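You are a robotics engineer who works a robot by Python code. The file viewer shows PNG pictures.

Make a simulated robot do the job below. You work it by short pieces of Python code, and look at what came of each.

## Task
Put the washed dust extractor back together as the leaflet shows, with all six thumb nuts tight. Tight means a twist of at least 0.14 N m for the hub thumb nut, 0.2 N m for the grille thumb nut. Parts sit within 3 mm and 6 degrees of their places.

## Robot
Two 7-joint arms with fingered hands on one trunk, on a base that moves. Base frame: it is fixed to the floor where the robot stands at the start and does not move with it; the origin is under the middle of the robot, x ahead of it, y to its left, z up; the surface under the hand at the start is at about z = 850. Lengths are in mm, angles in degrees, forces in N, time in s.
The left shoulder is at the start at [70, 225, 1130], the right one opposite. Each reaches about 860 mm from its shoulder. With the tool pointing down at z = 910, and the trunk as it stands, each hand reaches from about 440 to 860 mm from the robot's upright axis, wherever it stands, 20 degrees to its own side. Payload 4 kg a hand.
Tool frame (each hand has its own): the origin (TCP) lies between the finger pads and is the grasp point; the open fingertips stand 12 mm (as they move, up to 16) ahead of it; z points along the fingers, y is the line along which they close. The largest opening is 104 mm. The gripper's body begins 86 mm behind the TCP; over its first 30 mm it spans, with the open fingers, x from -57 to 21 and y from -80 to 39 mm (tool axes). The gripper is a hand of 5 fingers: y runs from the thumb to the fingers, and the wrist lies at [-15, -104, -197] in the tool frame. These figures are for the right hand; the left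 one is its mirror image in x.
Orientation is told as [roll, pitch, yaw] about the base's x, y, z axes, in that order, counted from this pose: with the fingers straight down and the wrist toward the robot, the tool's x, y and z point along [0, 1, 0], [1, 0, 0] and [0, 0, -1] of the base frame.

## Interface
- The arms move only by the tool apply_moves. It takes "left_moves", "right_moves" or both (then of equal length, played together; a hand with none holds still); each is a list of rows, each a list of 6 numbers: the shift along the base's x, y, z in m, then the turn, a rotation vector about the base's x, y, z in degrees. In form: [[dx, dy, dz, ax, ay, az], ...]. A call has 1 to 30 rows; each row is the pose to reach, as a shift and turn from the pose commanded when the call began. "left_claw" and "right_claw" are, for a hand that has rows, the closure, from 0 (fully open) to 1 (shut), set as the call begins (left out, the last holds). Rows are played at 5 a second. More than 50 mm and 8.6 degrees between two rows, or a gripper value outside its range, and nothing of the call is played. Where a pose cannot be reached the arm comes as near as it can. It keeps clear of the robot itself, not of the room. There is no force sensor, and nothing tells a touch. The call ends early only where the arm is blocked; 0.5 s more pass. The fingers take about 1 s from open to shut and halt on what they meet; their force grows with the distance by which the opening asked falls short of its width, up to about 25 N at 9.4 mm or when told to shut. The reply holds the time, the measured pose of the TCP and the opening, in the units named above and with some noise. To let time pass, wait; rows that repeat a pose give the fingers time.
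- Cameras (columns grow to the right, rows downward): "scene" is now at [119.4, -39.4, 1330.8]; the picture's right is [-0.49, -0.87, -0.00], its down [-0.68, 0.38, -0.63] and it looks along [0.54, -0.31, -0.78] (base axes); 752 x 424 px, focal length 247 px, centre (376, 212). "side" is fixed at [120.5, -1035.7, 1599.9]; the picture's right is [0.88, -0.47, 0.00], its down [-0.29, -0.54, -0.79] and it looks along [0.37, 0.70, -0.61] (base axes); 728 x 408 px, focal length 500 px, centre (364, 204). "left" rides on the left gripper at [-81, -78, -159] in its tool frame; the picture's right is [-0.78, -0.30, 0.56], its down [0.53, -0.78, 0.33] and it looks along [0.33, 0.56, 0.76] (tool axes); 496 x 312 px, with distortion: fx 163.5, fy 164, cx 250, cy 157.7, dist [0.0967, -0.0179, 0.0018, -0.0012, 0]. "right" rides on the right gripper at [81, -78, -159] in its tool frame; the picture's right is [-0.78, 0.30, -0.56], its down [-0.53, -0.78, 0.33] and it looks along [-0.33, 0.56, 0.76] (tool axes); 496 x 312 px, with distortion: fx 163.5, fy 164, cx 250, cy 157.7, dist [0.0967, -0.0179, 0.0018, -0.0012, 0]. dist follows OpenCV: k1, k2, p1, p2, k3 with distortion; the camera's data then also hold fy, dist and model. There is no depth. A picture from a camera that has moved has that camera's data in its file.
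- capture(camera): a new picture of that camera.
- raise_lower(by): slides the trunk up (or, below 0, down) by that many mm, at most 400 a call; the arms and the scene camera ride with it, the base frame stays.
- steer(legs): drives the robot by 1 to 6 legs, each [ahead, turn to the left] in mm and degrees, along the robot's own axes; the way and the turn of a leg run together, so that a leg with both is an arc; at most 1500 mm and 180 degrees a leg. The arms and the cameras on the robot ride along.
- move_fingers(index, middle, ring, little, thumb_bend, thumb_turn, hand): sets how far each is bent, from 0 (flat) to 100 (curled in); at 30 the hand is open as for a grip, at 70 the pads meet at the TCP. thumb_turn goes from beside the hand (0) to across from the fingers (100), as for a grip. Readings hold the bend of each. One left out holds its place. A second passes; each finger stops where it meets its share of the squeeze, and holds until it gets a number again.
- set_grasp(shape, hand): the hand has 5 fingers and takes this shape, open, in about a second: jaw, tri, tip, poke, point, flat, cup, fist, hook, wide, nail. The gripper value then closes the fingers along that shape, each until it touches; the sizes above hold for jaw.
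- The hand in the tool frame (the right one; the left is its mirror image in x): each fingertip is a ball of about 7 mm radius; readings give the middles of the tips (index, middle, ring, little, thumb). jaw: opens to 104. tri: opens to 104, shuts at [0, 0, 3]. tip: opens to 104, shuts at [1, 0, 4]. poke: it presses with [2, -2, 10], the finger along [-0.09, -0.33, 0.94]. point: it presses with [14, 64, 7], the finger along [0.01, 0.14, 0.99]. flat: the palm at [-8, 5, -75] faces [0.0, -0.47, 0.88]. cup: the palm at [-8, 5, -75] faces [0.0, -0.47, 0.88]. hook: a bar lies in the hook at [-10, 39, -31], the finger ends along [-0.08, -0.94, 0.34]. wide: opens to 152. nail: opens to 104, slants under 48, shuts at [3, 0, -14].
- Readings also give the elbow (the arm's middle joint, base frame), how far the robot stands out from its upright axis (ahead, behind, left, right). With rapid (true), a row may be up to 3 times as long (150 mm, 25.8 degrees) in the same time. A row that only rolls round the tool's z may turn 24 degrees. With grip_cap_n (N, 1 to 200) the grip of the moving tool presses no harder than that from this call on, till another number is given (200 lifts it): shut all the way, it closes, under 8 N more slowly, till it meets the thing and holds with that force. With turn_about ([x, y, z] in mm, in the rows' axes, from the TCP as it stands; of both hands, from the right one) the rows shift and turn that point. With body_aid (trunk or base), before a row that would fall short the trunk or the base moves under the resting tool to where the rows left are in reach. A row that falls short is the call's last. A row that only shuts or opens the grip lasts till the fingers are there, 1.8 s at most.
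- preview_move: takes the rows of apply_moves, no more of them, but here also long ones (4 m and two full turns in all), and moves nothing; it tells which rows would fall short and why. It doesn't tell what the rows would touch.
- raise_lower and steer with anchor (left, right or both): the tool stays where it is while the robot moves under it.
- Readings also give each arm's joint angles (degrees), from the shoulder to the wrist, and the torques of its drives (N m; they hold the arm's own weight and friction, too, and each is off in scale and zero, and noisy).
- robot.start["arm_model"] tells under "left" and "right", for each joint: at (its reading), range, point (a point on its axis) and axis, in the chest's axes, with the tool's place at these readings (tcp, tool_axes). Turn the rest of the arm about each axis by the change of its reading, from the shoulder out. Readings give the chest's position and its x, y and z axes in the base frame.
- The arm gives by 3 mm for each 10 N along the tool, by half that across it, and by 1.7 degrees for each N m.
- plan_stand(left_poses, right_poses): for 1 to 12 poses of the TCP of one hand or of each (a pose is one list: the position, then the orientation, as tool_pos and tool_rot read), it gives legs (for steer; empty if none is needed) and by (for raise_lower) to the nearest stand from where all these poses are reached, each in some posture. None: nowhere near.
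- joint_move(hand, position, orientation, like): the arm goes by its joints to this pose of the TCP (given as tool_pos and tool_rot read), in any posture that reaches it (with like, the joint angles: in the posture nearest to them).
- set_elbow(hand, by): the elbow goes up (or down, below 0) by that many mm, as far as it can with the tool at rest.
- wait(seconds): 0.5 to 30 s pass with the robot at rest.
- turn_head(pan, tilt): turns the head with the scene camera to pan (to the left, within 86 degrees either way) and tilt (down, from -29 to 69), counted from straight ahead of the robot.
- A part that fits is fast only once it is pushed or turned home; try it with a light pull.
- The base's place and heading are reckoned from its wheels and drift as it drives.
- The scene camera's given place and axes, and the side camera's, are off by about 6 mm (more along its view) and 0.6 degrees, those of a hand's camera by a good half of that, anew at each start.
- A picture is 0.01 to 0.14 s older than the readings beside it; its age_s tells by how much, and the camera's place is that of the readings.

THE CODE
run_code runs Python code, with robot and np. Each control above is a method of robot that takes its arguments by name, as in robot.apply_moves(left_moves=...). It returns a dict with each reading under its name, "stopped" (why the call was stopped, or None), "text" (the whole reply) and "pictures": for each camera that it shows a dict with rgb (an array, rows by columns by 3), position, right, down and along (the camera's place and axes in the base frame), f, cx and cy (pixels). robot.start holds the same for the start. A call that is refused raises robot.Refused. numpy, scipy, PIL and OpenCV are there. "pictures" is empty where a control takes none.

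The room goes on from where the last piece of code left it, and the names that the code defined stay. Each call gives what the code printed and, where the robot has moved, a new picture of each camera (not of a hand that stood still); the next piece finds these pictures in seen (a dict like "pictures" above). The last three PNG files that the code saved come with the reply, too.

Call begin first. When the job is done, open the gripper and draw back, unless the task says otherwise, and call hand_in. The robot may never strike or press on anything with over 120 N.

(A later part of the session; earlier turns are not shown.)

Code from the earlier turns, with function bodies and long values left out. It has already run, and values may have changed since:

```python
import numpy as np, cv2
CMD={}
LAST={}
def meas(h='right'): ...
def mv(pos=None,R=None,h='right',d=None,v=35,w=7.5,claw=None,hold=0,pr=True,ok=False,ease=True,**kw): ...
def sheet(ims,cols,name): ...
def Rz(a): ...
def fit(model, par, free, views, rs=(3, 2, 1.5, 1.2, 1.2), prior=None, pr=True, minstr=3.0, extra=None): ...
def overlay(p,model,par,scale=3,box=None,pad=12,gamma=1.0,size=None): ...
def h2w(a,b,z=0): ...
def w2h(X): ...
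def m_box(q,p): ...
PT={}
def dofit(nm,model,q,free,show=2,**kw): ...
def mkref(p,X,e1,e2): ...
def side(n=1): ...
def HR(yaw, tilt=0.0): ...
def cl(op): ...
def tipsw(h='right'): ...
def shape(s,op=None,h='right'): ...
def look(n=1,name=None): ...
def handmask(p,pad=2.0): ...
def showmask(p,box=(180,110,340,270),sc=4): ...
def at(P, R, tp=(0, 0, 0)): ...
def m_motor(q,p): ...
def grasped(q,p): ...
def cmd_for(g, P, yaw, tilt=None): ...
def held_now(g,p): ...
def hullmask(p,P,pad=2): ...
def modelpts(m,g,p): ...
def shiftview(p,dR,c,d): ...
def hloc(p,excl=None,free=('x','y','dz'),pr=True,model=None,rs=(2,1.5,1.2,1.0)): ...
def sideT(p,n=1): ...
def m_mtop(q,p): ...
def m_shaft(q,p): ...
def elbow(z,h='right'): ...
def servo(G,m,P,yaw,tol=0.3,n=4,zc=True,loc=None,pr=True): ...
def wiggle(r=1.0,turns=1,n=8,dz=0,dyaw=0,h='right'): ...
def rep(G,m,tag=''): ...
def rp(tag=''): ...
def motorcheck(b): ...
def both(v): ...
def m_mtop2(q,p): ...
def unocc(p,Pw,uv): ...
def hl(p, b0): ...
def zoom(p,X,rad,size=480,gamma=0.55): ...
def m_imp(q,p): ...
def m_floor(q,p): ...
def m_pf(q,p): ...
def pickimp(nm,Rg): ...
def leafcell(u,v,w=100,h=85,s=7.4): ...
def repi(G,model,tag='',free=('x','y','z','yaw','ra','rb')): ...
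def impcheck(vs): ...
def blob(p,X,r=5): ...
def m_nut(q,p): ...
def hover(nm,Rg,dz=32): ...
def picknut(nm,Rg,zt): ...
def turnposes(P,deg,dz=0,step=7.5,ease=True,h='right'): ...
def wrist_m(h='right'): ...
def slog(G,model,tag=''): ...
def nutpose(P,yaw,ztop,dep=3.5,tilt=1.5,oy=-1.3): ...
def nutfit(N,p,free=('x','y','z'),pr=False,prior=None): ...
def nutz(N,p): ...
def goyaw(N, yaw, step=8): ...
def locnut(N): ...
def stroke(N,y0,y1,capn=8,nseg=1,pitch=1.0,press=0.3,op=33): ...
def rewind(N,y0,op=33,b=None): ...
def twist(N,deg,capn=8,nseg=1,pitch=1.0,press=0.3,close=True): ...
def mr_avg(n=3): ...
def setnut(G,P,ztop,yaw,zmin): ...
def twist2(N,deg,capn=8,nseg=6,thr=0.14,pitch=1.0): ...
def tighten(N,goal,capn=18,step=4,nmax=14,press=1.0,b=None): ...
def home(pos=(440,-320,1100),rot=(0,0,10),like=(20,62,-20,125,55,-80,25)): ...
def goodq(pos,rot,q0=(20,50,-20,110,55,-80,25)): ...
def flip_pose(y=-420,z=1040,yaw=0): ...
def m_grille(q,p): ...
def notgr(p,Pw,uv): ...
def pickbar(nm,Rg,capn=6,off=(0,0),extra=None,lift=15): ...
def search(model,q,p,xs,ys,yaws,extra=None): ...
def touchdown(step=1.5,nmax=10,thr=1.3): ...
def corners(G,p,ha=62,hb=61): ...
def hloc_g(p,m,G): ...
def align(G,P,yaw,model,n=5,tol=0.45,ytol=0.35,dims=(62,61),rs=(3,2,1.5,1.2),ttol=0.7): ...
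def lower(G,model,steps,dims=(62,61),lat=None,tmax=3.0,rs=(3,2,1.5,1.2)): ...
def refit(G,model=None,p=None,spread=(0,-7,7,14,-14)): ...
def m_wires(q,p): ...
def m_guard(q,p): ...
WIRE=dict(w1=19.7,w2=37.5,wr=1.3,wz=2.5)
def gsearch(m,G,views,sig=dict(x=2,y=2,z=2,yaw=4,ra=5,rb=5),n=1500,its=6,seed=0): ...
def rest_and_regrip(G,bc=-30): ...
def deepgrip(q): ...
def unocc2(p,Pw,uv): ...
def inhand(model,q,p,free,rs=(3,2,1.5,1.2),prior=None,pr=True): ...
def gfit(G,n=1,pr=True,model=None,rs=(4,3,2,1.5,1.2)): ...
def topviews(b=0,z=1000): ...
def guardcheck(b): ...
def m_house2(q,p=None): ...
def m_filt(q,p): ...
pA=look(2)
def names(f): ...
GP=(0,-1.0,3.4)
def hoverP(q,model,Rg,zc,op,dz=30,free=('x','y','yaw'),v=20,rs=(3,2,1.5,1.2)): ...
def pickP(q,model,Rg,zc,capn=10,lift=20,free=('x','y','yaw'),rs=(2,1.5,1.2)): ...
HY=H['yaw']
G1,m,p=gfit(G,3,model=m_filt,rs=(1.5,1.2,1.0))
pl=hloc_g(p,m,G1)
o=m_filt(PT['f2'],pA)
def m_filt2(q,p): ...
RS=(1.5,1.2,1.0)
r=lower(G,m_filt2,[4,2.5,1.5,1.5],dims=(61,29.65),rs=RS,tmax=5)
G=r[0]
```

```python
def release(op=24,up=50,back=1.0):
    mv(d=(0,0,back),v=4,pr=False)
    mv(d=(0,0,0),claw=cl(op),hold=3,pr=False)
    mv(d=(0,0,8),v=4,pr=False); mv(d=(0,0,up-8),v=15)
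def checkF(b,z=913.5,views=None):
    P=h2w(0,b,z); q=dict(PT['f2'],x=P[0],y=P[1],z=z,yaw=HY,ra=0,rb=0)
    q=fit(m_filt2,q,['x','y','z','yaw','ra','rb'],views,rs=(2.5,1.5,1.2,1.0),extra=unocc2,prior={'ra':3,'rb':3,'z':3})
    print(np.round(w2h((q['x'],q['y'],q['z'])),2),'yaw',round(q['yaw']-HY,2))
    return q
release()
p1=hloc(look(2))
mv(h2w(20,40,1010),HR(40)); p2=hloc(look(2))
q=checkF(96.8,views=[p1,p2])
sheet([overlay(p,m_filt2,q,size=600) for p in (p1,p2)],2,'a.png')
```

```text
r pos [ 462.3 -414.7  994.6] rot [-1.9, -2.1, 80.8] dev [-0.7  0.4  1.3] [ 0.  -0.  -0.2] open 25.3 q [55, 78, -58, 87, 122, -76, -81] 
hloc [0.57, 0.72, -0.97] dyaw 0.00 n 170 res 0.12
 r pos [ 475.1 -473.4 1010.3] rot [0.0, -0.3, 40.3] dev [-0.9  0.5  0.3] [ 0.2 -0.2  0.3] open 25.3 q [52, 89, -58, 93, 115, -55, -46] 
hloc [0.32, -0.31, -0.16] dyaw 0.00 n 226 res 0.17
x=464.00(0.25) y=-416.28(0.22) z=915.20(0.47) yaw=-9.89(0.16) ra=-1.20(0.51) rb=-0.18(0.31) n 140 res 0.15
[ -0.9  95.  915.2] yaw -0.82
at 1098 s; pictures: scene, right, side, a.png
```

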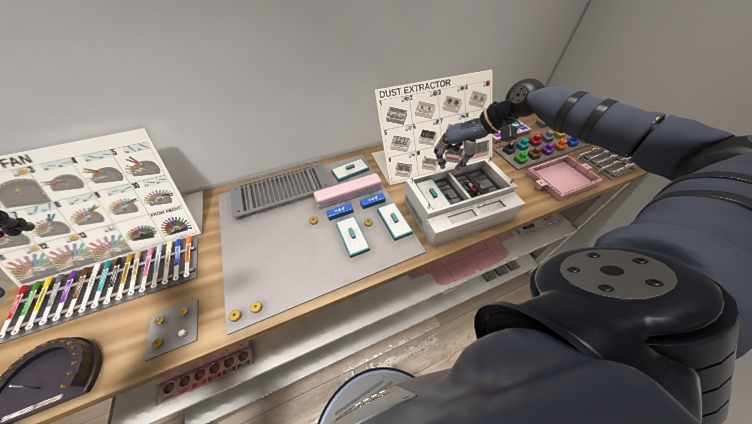

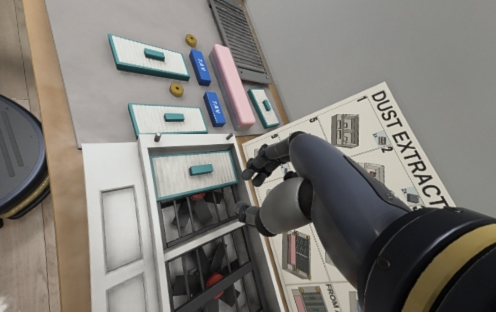

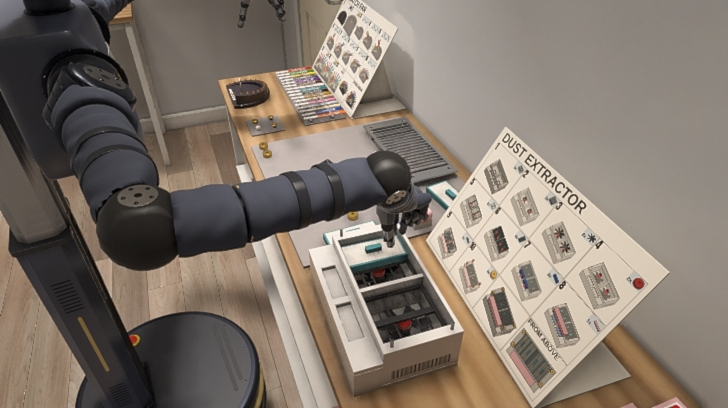

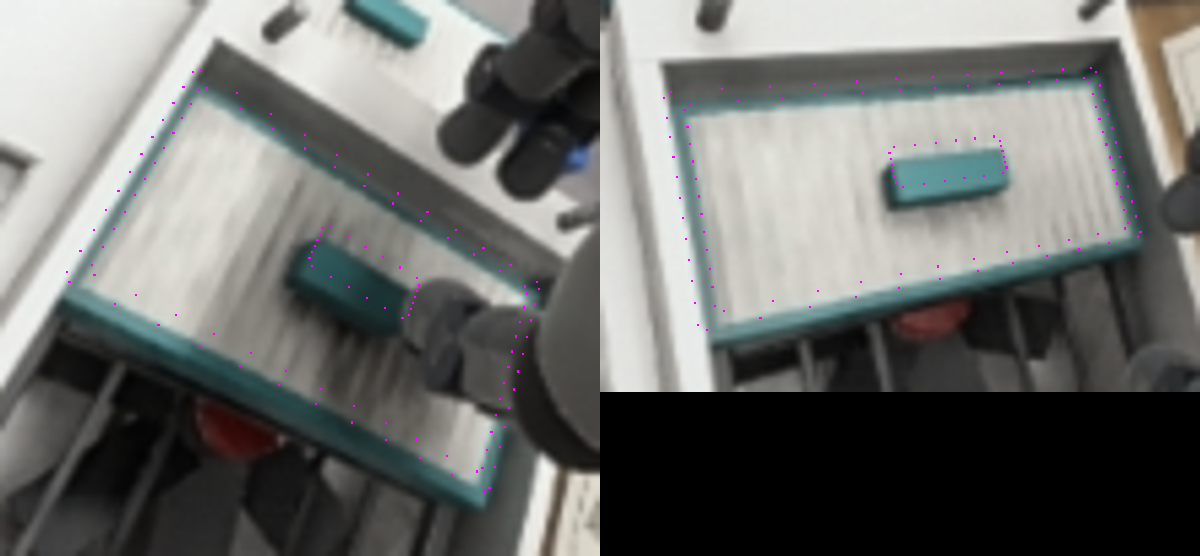

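```python
for b in (91,92.5,94):
    q=checkF(b,views=[p1,p2])
sheet([overlay(p,m_filt2,q,size=600) for p in (p1,p2)],2,'a.png')
```

```text
x=463.32(0.20) y=-419.27(0.16) z=915.76(0.37) yaw=-9.79(0.11) ra=0.24(0.36) rb=-0.01(0.26) n 172 res 0.11
[ -1.1  91.9 915.8] yaw -0.72
x=463.33(0.20) y=-419.26(0.16) z=915.75(0.37) yaw=-9.78(0.11) ra=0.26(0.36) rb=-0.01(0.26) n 173 res 0.11
[ -1.1  92.  915.8] yaw -0.72
x=463.31(0.20) y=-419.29(0.16) z=915.74(0.36) yaw=-9.79(0.11) ra=0.18(0.36) rb=0.00(0.25) n 174 res 0.11
[ -1.1  91.9 915.7] yaw -0.72
at 1098 s; pictures: a.png
```

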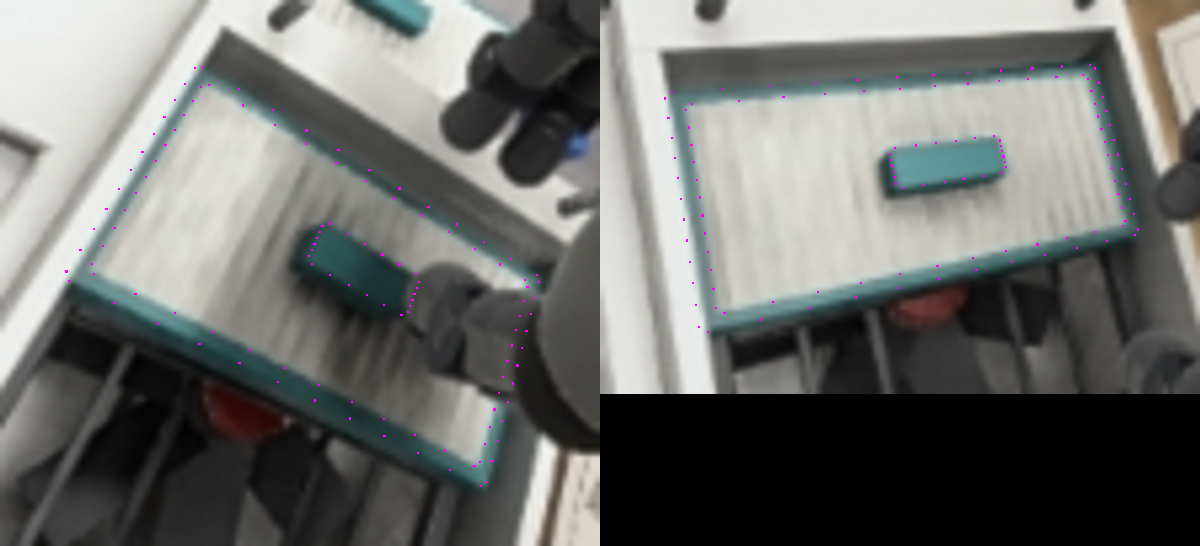

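```python
qF=q
Rg=HR(qF['yaw']+90,1.5)
mv(at((qF['x'],qF['y'],975),Rg,GP),Rg,claw=cl(26))
mv(at((qF['x'],qF['y'],945),Rg,GP),Rg,v=10)
p=hloc(look(2))
q=checkF(92,z=915.7,views=[p,p1,p2])
rel=p['TR'].T@(np.array([q['x'],q['y'],q['z']+15.6])-p['TP']); print('rel',rel, p['TP'])
overlay(p,m_filt2,q,size=600).save('a.png')
```

```text
r pos [ 464.4 -418.6  979.4] rot [-0.1, -1.7, 80.4] dev [ 0.9 -0.5  1.2] [ 0.2 -0.1  0.2] open 27.2 q [52, 76, -56, 85, 120, -77, -80] 
 r pos [ 463.1 -418.2  948.7] rot [-0.1, -1.5, 80.3] dev [-0.4 -0.1  0.5] [-0.  -0.1  0.1] open 27.2 q [51, 75, -59, 83, 120, -74, -83] 
hloc [1.01, 0.11, -0.66] dyaw 0.00 n 148 res 0.22
x=463.41(0.16) y=-419.21(0.14) z=915.59(0.27) yaw=-9.85(0.10) ra=0.27(0.30) rb=-0.09(0.22) n 228 res 0.12
[ -1.   92.  915.6] yaw -0.78
rel [ 0.6 -1.8 16.9] [ 464.2 -418.   948.2]
at 1101 s; pictures: scene, right, side, a.png
```

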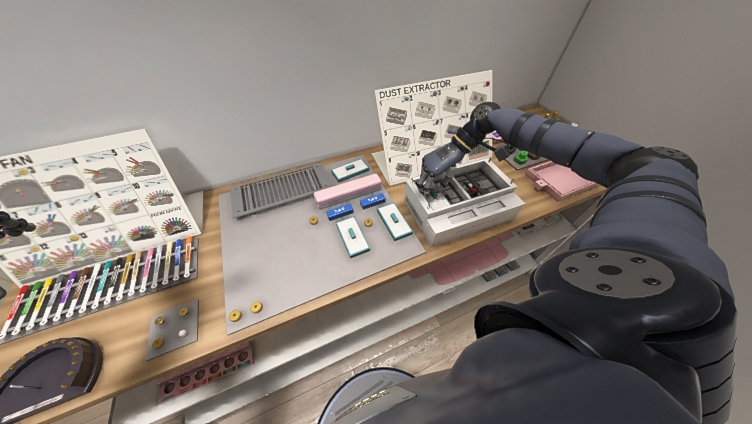

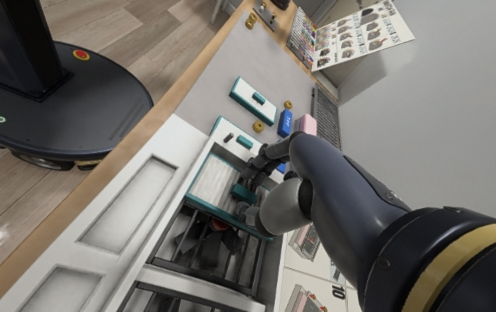

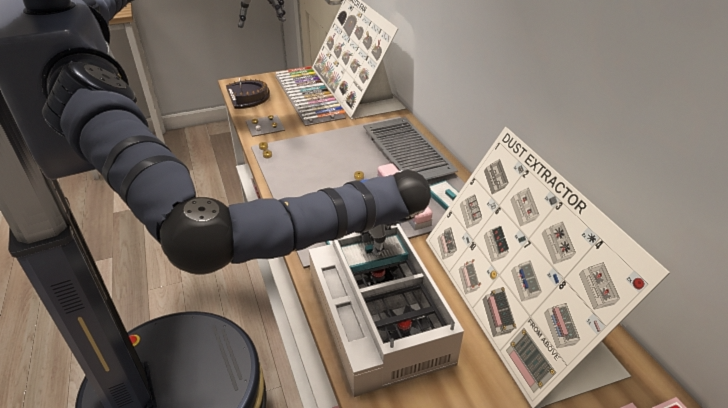

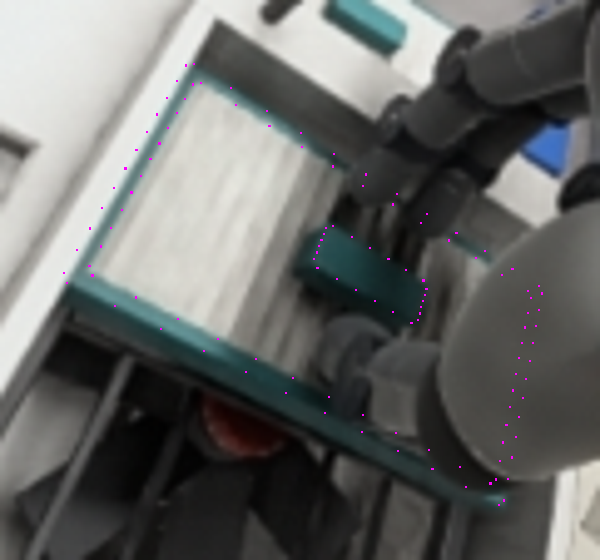

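```python
mv(d=(0,0,-3.6),v=4,pr=False)
mv(d=(0,0,0),claw=1,grip_cap_n=8,hold=3)
def nowF(q,n=2,free=('x','y','yaw'),rs=(2,1.5,1.2,1.0),views=()):
    p=hloc(look(n),pr=False)
    q=fit(m_filt2,q,list(free),[p]+list(views),rs=rs,extra=unocc2,pr=False,prior={'ra':3,'rb':3,'z':1})
    print('F',np.round(w2h((q['x'],q['y'],q['z'])),2),'yaw %.2f'%(q['yaw']-HY),'res %.2f n %d'%(q['_res'],q['_n']),'TP',np.round(p['TP'],1),'dev',np.round(p['TP']-CMD['right'][0],1))
    return q,p
q,p=nowF(q)
def shiftF(q,b,a=0):
    P=h2w(a,b,q['z']); d=np.array([P[0]-q['x'],P[1]-q['y'],0]); dy=HY-q['yaw']
    c=CMD['right']; mv(c[0]+d,Rz(dy)@c[1],v=2,pr=False)
    return dict(q,x=P[0],y=P[1],yaw=HY)
q=shiftF(q,96.8); q,p=nowF(q)
overlay(p,m_filt2,q,size=600).save('a.png')
```

```text
r pos [ 461.7 -418.3  945. ] rot [-0.1, -1.5, 80.3] dev [-1.8 -0.2  0.4] [-0.  -0.1  0.1] open 6.7 q [50, 75, -59, 83, 120, -73, -84] 
F [ -0.7  92.8 915.6] yaw 1.32 res 0.10 n 41 TP [ 463.9 -417.2  944.4] dev [ 0.4  0.9 -0.2]
F [ -0.8  95.8 915.6] yaw -0.26 res 0.12 n 41 TP [ 464.5 -414.3  944.2] dev [-0.3 -0.  -0.4]
at 1105 s; pictures: scene, right, side, a.png
```

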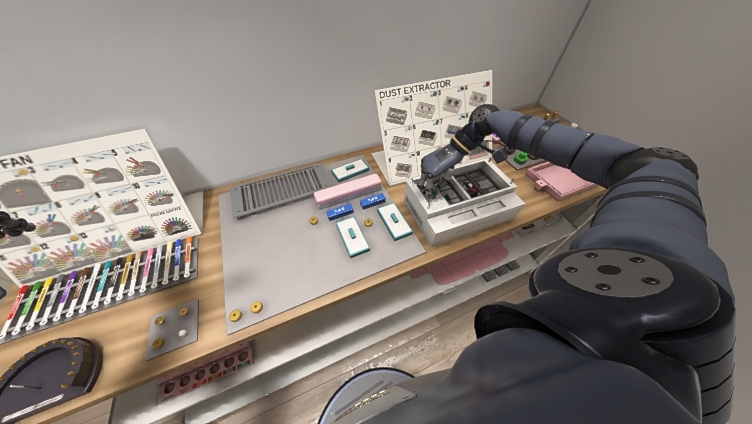

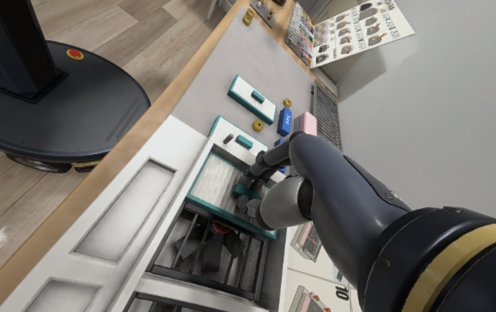

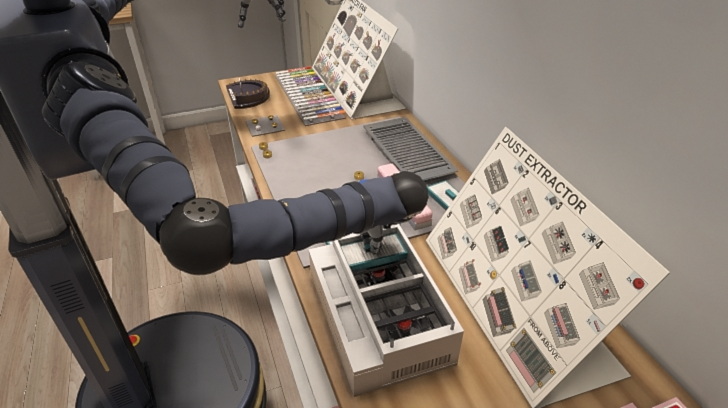

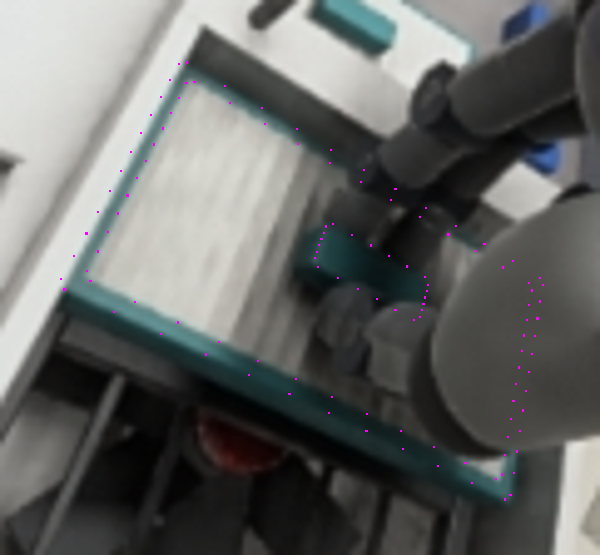

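```python
q=shiftF(q,97.0); q,p=nowF(q)
z0=CMD['right'][0][2]
for k in range(3):
    mv(d=(0,0,-1.8),v=3,pr=False); q,p=nowF(q)
mv(d=(0,0,5.4+0.3),v=3,pr=False); q,p=nowF(q)
mv(d=(0,0,0),claw=cl(18),hold=3); q,p=nowF(q)
```

```text
F [  0.6  96.7 915.6] yaw -0.90 res 0.13 n 44 TP [ 466.1 -413.4  944.2] dev [ 0.3 -0.3 -0.4]
F [  0.9  96.6 915.6] yaw -1.06 res 0.11 n 44 TP [ 466.3 -413.5  944.1] dev [ 0.5 -0.3  1.2]
F [  0.9  96.7 915.6] yaw -1.11 res 0.12 n 45 TP [ 466.5 -413.2  943.8] dev [ 0.6 -0.1  2.8]
F [  0.9  96.6 915.6] yaw -1.11 res 0.11 n 44 TP [ 466.5 -413.3  943.7] dev [ 0.7 -0.1  4.5]
F [  0.9  96.7 915.6] yaw -1.07 res 0.13 n 43 TP [ 466.4 -413.2  944.1] dev [ 0.5 -0.1 -0.8]
 r pos [ 465.9 -415.7  947.1] rot [-0.1, -1.8, 79.0] dev [ 0.1 -2.6  2.2] [ 0.3 -0.2 -0.2] open 16.9 q [50, 75, -59, 84, 120, -72, -82] 
F [  0.9  95.4 915.6] yaw -1.55 res 0.13 n 61 TP [ 466.2 -414.3  946.2] dev [ 0.4 -1.2  1.3]
at 1110 s; pictures: scene, right, side
```

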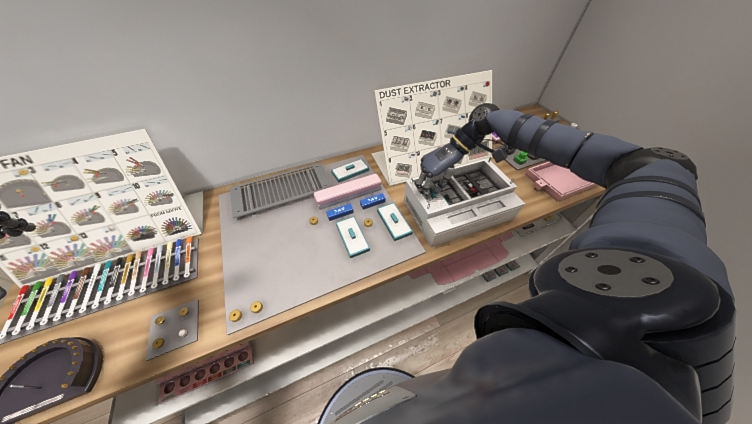

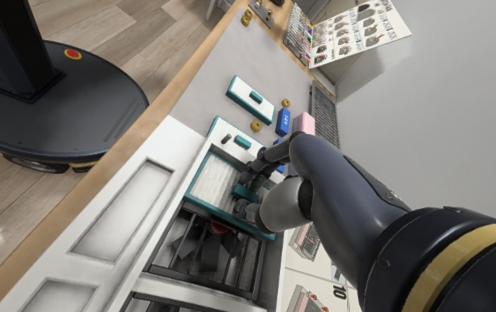

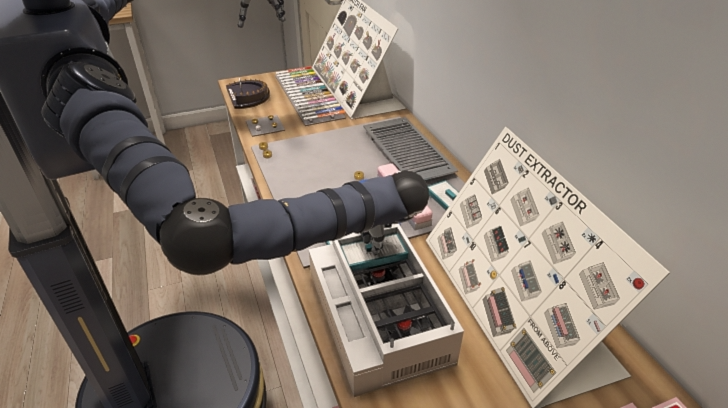

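```python
def tipsT():
    T=np.array(LAST['right_fingertips'],float); P=np.array(LAST['right_tool_pos'] if 'right_tool_pos' in LAST else meas()[0],float)
    return T
print([k for k in LAST.keys()])
print(p['tips'])
print(np.round([w2h(t) for t in LAST['right_fingertips']],1))
ps=side(3)
sheet([zoom(ps,h2w(0,100,945),60,size=700),zoom(p,h2w(0,105,945),45,size=700)],2,'a.png')
```

```text
['stopped', 'text', 'clock', 'left_tool_pos', 'left_tool_rot', 'left_opening', 'left_shape', 'left_bend', 'left_fingertips', 'left_joint angles', 'left_joint torques', 'left_elbow', 'right_tool_pos', 'right_tool_rot', 'right_opening', 'right_shape', 'right_bend', 'right_fingertips', 'right_joint angles', 'right_joint torques', 'right_elbow', 'trunk travel left (down, up)', 'robot x, y, heading', 'stands out', 'chest position', 'chest axes', 'head pan, tilt', "left joints allow a turn about the tool's z of", "right joints allow a turn about the tool's z of", 'right hand out of reach, approached as far as the arm can']
[[  8.9  15.1   4. ]
 [ -9.3  15.8   3.6]
 [-25.   -3.7 -66.1]
 [-37.   -6.4 -69.2]
 [  0.5 -17.5   3.3]]
[[-518.3  449.3    4. ]
 [-536.4  447.1    3.6]
 [-548.8  425.4  -66.1]
 [-560.3  420.8  -69.2]
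 [-521.5  415.7    3.3]]
at 1110 s; pictures: a.png
```

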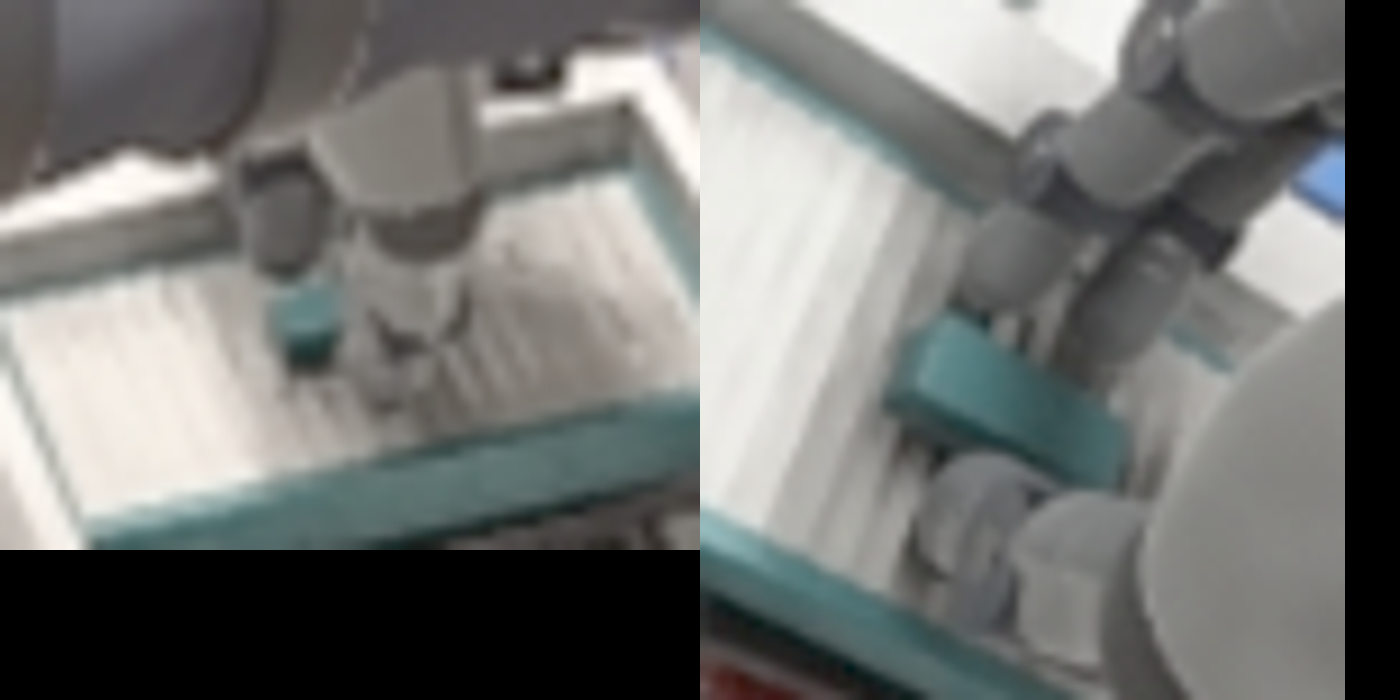

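```python
mv(d=(0,0,8),v=4,pr=False); mv(d=(0,0,45),v=15)
Rs=HR(HY,0)
mv(h2w(0,60,1000),Rs,claw=cl(2),grip_cap_n=5)
p=hloc(look(2)); q=checkF(95.4,z=915.6,views=[p])
mv(h2w(3,44,945),Rs,v=15)
mv(h2w(3,44,932.5),Rs,v=6)
q,p=nowF(q); print(p['tips'], np.round([w2h(p['TP']+p['TR']@t) for t in p['tips']],1))
overlay(p,m_filt2,q,size=700).save('a.png')
```

```text
r pos [ 467.2 -413.3 1000.2] rot [0.2, -1.6, 79.1] dev [ 1.4 -0.2  2.3] [ 0.1  0.2 -0. ] open 15.9 q [54, 77, -56, 86, 120, -78, -77] 
 r pos [ 458.6 -451.5 1001.3] rot [0.1, 0.0, -9.2] dev [-0.8 -0.5  1.3] [ 0.1 -0.  -0.1] open 0.0 q [45, 95, -57, 118, 62, -48, 46] 
hloc [0.2, -0.15, -0.29] dyaw 0.00 n 279 res 0.14
x=465.78(0.15) y=-416.58(0.21) z=915.27(0.41) yaw=-10.32(0.13) ra=0.41(0.48) rb=0.02(0.30) n 118 res 0.10
[  0.9  95.  915.3] yaw -1.25
 r pos [ 459.2 -466.2  945.9] rot [0.0, 0.0, -9.1] dev [-0.6  1.1  0.9] [-0.  0. -0.] open 0.0 q [40, 93, -62, 113, 55, -40, 48] 
 r pos [ 460.  -467.3  932.4] rot [0.0, 0.0, -9.1] dev [ 0.2 -0.  -0.1] [-0.  0. -0.] open 0.0 q [39, 92, -62, 112, 52, -39, 50] 
F [  1.   95.1 915.3] yaw -1.41 res 0.13 n 119 TP [ 460.1 -467.1  931.5] dev [ 0.2  0.1 -1. ]
[[  8.1   3.3   4.7]
 [ -8.    3.1   3.9]
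 [-25.2  -4.5 -63.5]
 [-36.5  -6.4 -69.3]
 [  0.1  -6.1   2.7]] [[   6.5   52.3  926.8]
 [   6.3   36.2  927.6]
 [  -1.3   19.1  995.1]
 [  -3.2    7.8 1000.9]
 [  -2.9   44.3  928.8]]
at 1119 s; pictures: scene, right, side, a.png
```

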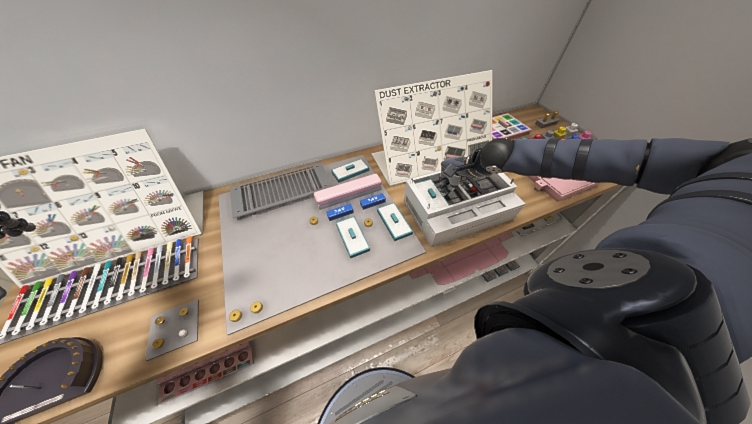

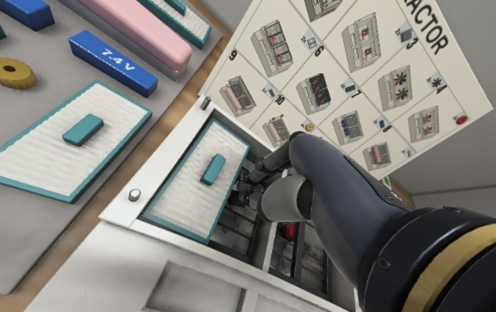

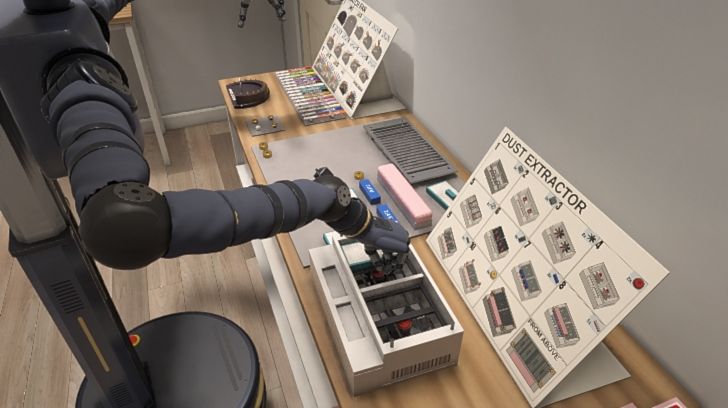

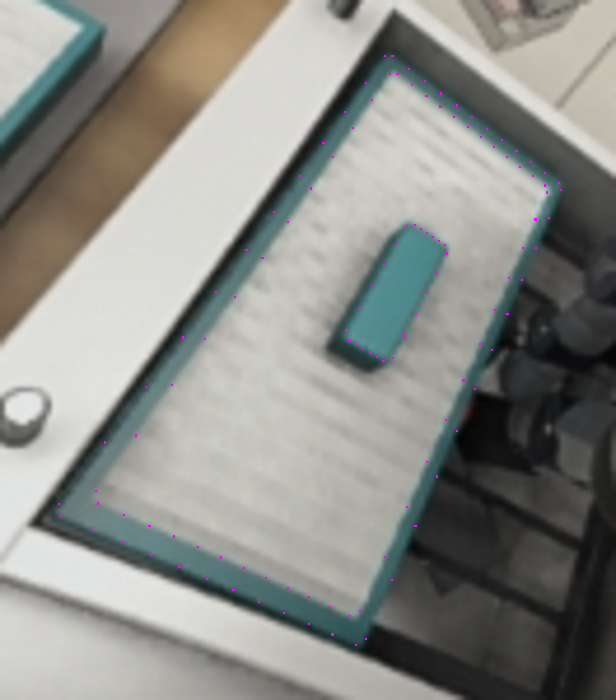

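```python
mv(d=Rz(HY)@np.array([6,3.5,0.5]),v=3,pr=False); q,p=nowF(q)
for k in range(6):
    if w2h((q['x'],q['y'],0))[1]>96.9: break
    mv(d=Rz(HY)@np.array([0,1.0,0]),v=2,pr=False); q,p=nowF(q)
mv(d=Rz(HY)@np.array([0,-5,0]),v=3,pr=False); q,p=nowF(q)
```

```text
F [  0.8  95.  915.3] yaw -1.36 res 0.13 n 116 TP [ 466.3 -464.4  933. ] dev [0.  0.3 0. ]
F [  0.8  95.  915.3] yaw -1.43 res 0.14 n 115 TP [ 466.8 -463.8  932.9] dev [ 0.3 -0.1 -0.1]
F [  0.8  95.2 915.3] yaw -1.47 res 0.18 n 116 TP [ 466.7 -462.5  932.9] dev [ 0.   0.3 -0.1]
F [  0.8  95.3 915.3] yaw -1.46 res 0.16 n 115 TP [ 466.6 -462.4  932.7] dev [-0.2 -0.6 -0.3]
F [  0.9  96.1 915.3] yaw -1.34 res 0.15 n 115 TP [ 467.2 -461.7  932.7] dev [ 0.2 -1.  -0.3]
F [  0.5  97.3 915.3] yaw -0.84 res 0.11 n 108 TP [ 467.  -460.3  932.5] dev [-0.1 -0.5 -0.5]
F [  0.6  97.2 915.3] yaw -0.91 res 0.15 n 113 TP [ 466.3 -464.9  932.7] dev [-0.1 -0.1 -0.3]
at 1128 s; pictures: scene, right, side
```

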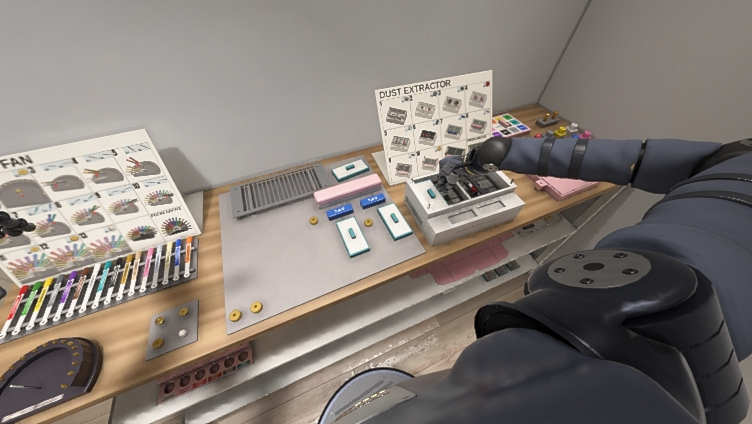

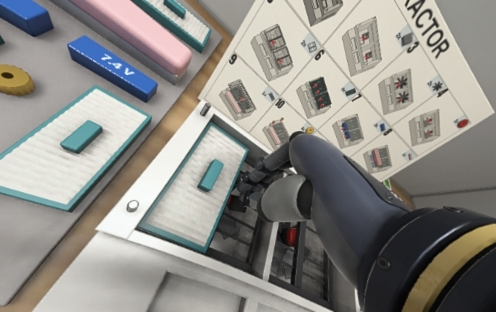

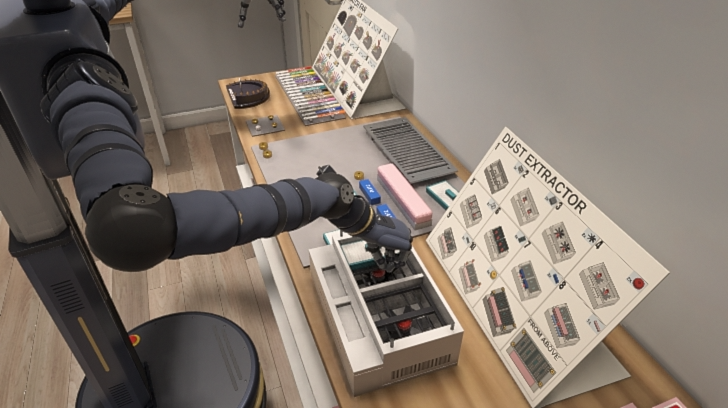

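```python
pa=p
mv(d=(0,0,30),v=10); pb=hloc(look(2))
mv(h2w(20,20,1005),HR(20),claw=cl(30)); pc=hloc(look(2))
q=checkF(97.2,z=915.3,views=[pa,pb,pc]); FP={'Lo':q}
Pg=h2w(0,65.8,907.4)
def m_guard2(g,p):
    R,t,s,b=m_guard(g,p); out=[]
    for P_,T_ in s:
        W=P_@R.T+t; bb=np.array([w2h(w)[1] for w in W]); k=bb<55
        if k.sum()>1 and P_[:,2].mean()>3: out.append((P_[k],T_[k]))
    return R,t,out,b
g=dict(PT['g2'],x=Pg[0],y=Pg[1],z=907.4,yaw=HY,ra=0,rb=0)
print(g)
sheet([overlay(pc,m_guard,g,size=700,gamma=0.6),overlay(pc,m_filt2,q,size=700,gamma=0.6)],2,'a.png')
```

```text
r pos [ 467.3 -465.2  962.6] rot [0.0, 0.0, -9.1] dev [ 1.  -0.5 -0.4] [-0.  0. -0.] open 0.0 q [41, 92, -59, 113, 58, -43, 46] 
hloc [-0.26, -0.11, -0.22] dyaw 0.00 n 209 res 0.11
 r pos [ 473.5 -493.7 1005.8] rot [0.0, 0.0, 20.0] dev [ 0.7 -0.1  0.8] [-0. -0. -0.] open 30.2 q [44, 94, -55, 99, 103, -44, -20] 
hloc [0.52, -0.45, -0.19] dyaw 0.00 n 285 res 0.13
x=465.79(0.05) y=-414.26(0.08) z=915.76(0.13) yaw=-9.95(0.06) ra=0.15(0.22) rb=0.06(0.11) n 336 res 0.09
[  0.5  97.3 915.8] yaw -0.88
{'x': np.float64(460.30815450578996), 'y': np.float64(-445.2571485216526), 'z': 907.4, 'yaw': np.float64(-9.067172217306204), 'ha': np.float64(62.02857320418961), 'hb': np.float64(60.98902530783807), 'h': np.float64(6.040636842592897), 'ia': np.float64(55.40126879001993), 'ib': np.float64(55.04334849899035), 'cb': np.float64(5.876711633133815), 'ra': 0, 'rb': 0, '_n': 161, '_res': 0.2956073090049016}
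at 1133 s; pictures: scene, right, side, a.png
```

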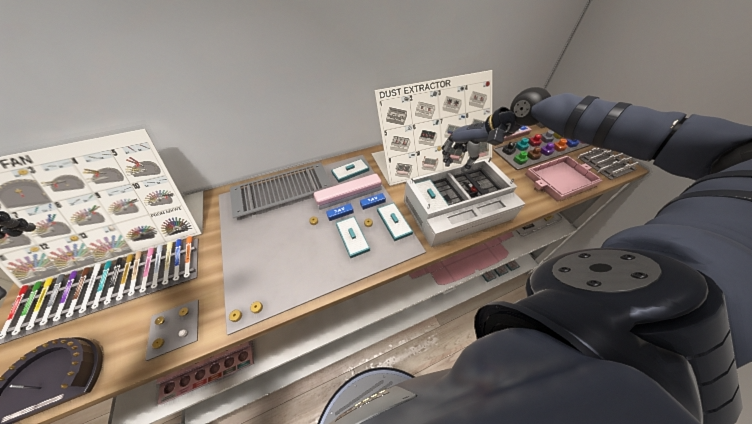

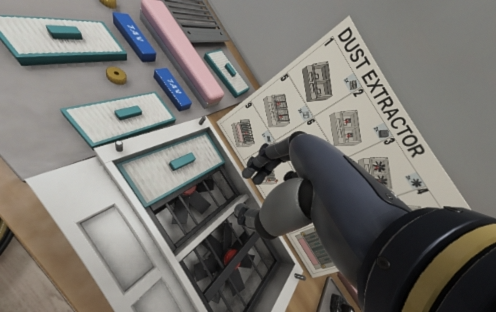

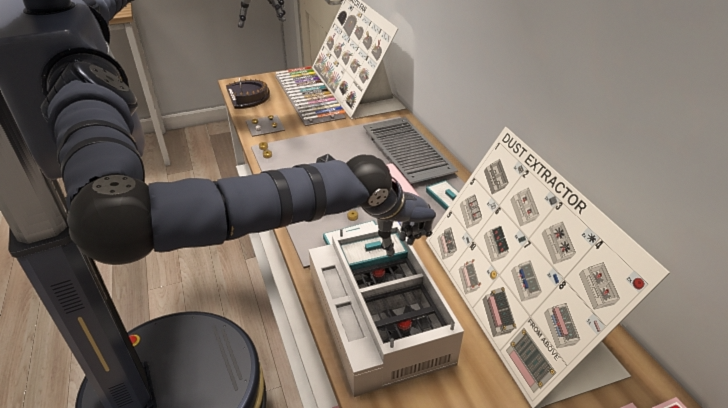

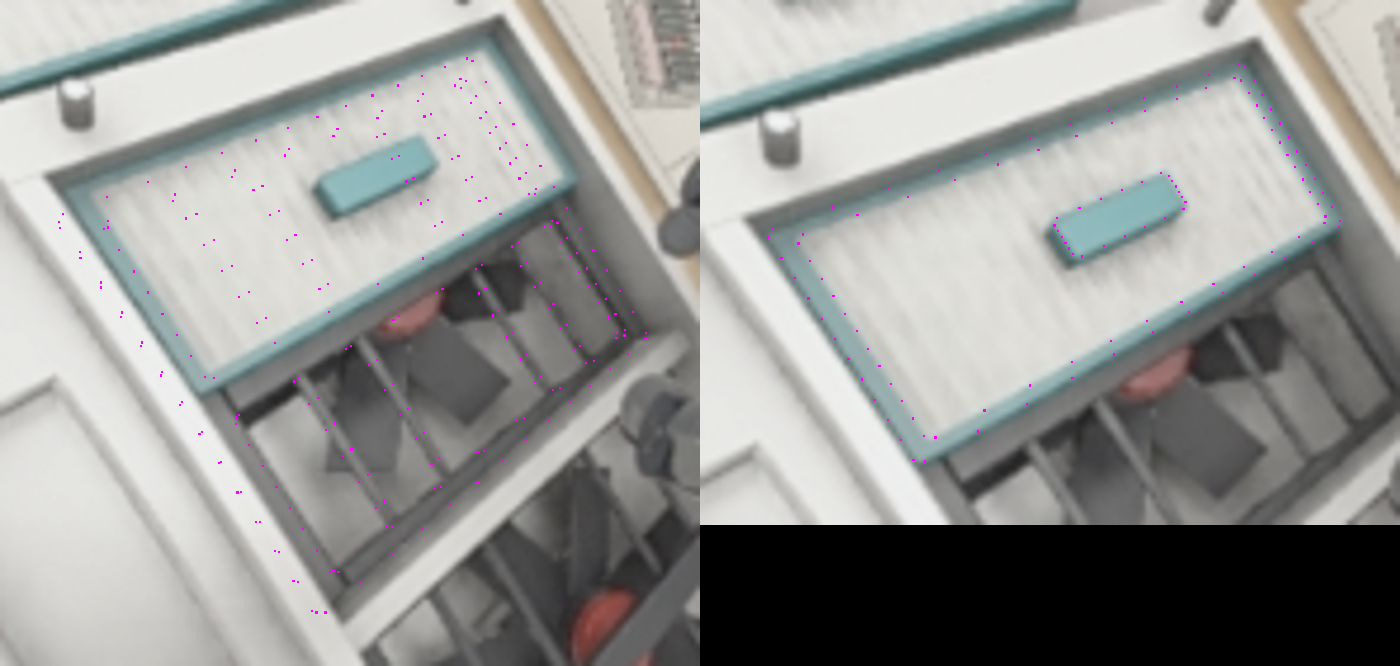

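```python
ims=[]
for b,mod in ((65.8,m_guard2),(-65.8,m_guard)):
    Pg=h2w(0,b,907.4)
    for z in (906.5,909.5):
        g=dict(PT['g2'],x=Pg[0],y=Pg[1],z=z,yaw=HY+90,ra=0,rb=0)
        g=fit(mod,g,['x','y','z','yaw'],[pa,pb,pc,p2],rs=(2,1.5,1.2,1.0),extra=unocc2)
        print(np.round(w2h((g['x'],g['y'],g['z'])),2))
    ims.append(overlay(pc,mod,g,size=700,gamma=0.5))
sheet(ims,2,'a.png')
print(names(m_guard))
```

```text
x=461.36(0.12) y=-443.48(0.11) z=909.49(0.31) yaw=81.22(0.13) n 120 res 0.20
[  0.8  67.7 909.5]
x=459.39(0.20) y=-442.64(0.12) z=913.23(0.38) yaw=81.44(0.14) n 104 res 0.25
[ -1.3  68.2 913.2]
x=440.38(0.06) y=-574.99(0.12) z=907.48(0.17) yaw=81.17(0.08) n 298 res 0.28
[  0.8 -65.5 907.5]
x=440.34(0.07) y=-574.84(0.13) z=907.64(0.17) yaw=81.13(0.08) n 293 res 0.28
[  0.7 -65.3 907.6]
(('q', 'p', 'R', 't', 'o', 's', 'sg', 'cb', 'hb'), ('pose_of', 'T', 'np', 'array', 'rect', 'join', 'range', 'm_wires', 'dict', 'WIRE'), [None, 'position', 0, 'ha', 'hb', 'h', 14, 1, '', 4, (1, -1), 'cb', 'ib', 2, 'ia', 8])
at 1133 s; pictures: a.png
```

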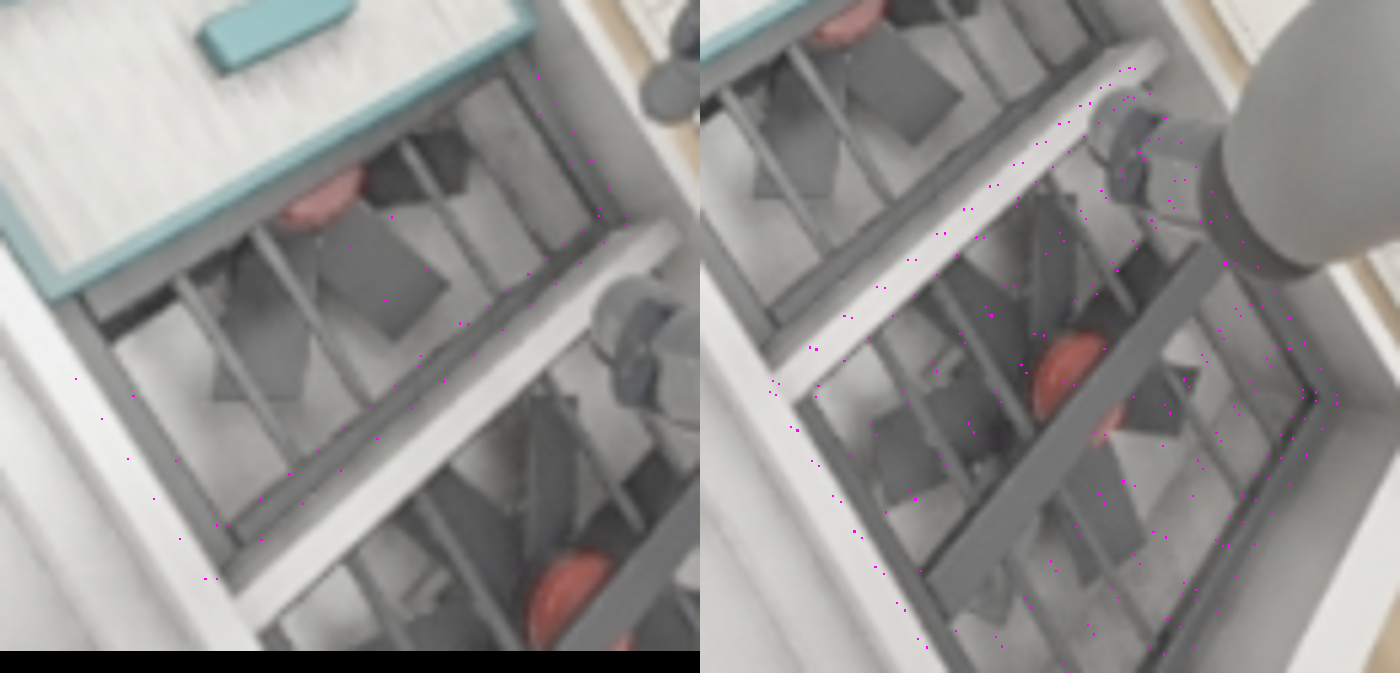

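```python
ims=[]
for b,mod in ((65.8,m_guard2),(-65.8,m_guard)):
    Pg=h2w(0,b,907.4)
    for z in (906.5,909.5):
        g=dict(PT['g2'],x=Pg[0],y=Pg[1],z=z,yaw=HY,ra=0,rb=0)
        g=fit(mod,g,['x','y','z','yaw'],[pa,pb,pc,p2],rs=(2,1.5,1.2,1.0),extra=unocc2)
        print(np.round(w2h((g['x'],g['y'],g['z'])),2))
    ims.append(overlay(pc,mod,g,size=700,gamma=0.5))
sheet(ims,2,'a.png')
print(WIRE)
```

```text
x=461.31(0.10) y=-444.81(0.12) z=907.68(0.29) yaw=-8.31(0.15) n 106 res 0.17
[  0.9  66.4 907.7]
x=461.31(0.10) y=-444.81(0.12) z=907.69(0.29) yaw=-8.31(0.15) n 106 res 0.17
[  0.9  66.4 907.7]
x=439.36(0.06) y=-574.59(0.12) z=908.36(0.18) yaw=-9.05(0.07) n 367 res 0.24
[ -0.3 -65.2 908.4]
x=439.36(0.06) y=-574.60(0.12) z=908.35(0.18) yaw=-9.04(0.07) n 364 res 0.23
[ -0.3 -65.2 908.4]
{'w1': 19.7, 'w2': 37.5, 'wr': 1.3, 'wz': 2.5}
at 1133 s; pictures: a.png
```

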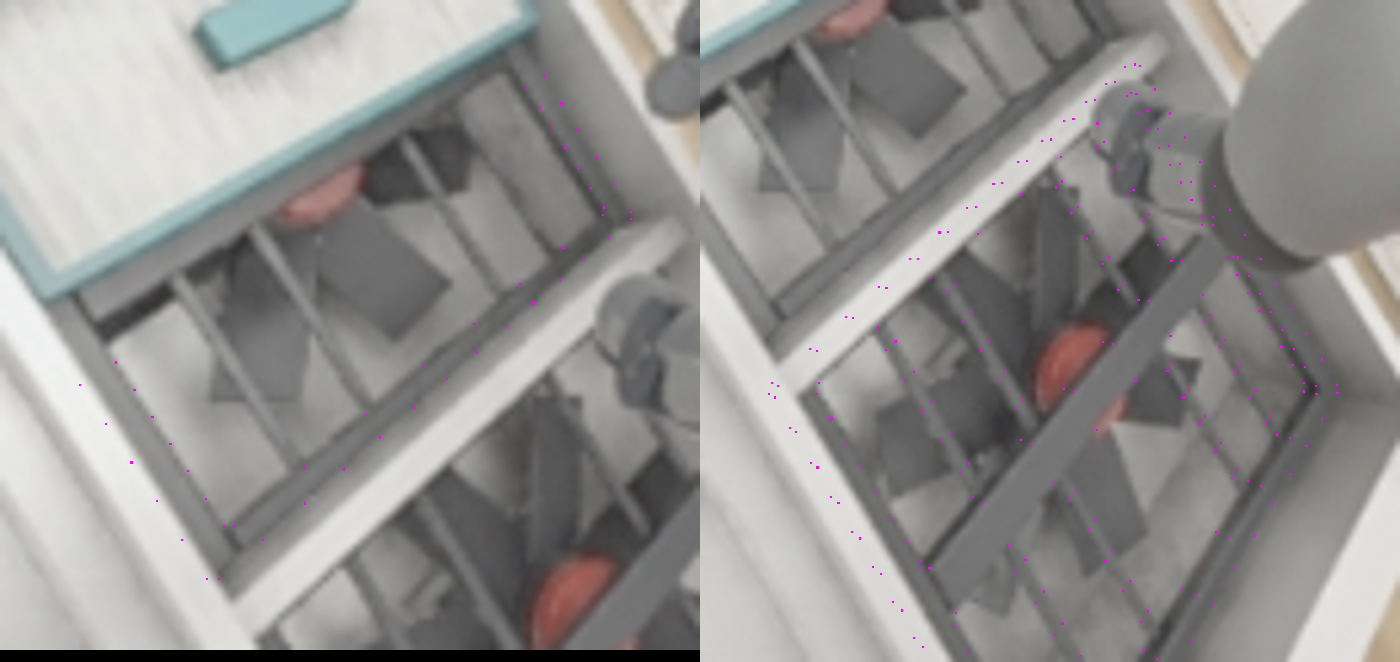

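```python
Rg=HR(84.3,1.5)
mv((480,-380,1010),HR(60,1.5))
mv((492,-180,975),Rg)
p,q=hoverP(PT['f2'],m_filt,Rg,882.8,30)
if max(abs(q[k]-PT['f2'][k]) for k in 'xy')<2.5 and q['_res']<0.3:
    G0,r=pickP(q,m_filt,Rg,882.8); G=r[0]
    overlay(r[2],r[1],G,size=600).save('a.png')
```

```text
r pos [ 480.6 -380.6 1010.8] rot [0.0, -1.5, 60.2] dev [ 0.6 -0.6  0.8] [-0.  -0.   0.2] open 30.2 q [48, 79, -50, 97, 112, -63, -52] 
 r pos [ 492.3 -178.6  975.4] rot [0.1, -1.4, 84.4] dev [0.3 1.4 0.4] [-0.1  0.1  0.1] open 30.2 q [58, 54, -61, 101, 100, -68, -47] 
 r pos [ 494.3 -166.3  916.5] rot [0.1, -1.4, 84.2] dev [1.6 0.1 0.5] [-0.1  0.1 -0.1] open 30.2 q [52, 50, -63, 97, 95, -62, -50] 
x=492.86(0.08) y=-167.90(0.07) yaw=-5.77(0.12) n 103 res 0.12
shift [0.24, -0.31, -0.07]
x=492.60(0.07) y=-167.55(0.11) yaw=-5.69(0.16) n 89 res 0.16
rel [ 0.9 -1.2  5.7]
 r pos [ 491.3 -167.4  886.5] rot [0.1, -1.4, 84.2] dev [-0.7 -0.6  0.5] [-0.1  0.1 -0.1] open 30.2 q [51, 50, -66, 95, 95, -59, -53] 
 r pos [ 492.8 -167.1  885.7] rot [0.1, -1.3, 84.2] dev [ 0.8 -0.3 -0.3] [-0.2  0.1 -0.1] open 7.8 q [51, 50, -66, 95, 95, -59, -53] 
x=491.65(0.07) y=-168.11(0.12) yaw=-5.58(0.16) n 80 res 0.15
G0 {'x': -0.62, 'y': -1.19, 'z': -27.63, 'yaw': -5.58}
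 r pos [ 491.  -167.3  905.6] rot [0.1, -1.4, 84.2] dev [-1.  -0.5 -0.4] [-0.1  0.1 -0.1] open 7.7 q [53, 51, -65, 97, 96, -61, -51] 
x=-0.35(0.16) y=-1.91(0.26) z=-27.94(0.42) yaw=-5.99(0.17) ra=-0.97(0.45) rb=0.01(0.39) n 77 res 0.11
at 1145 s; pictures: scene, right, side, a.png
```

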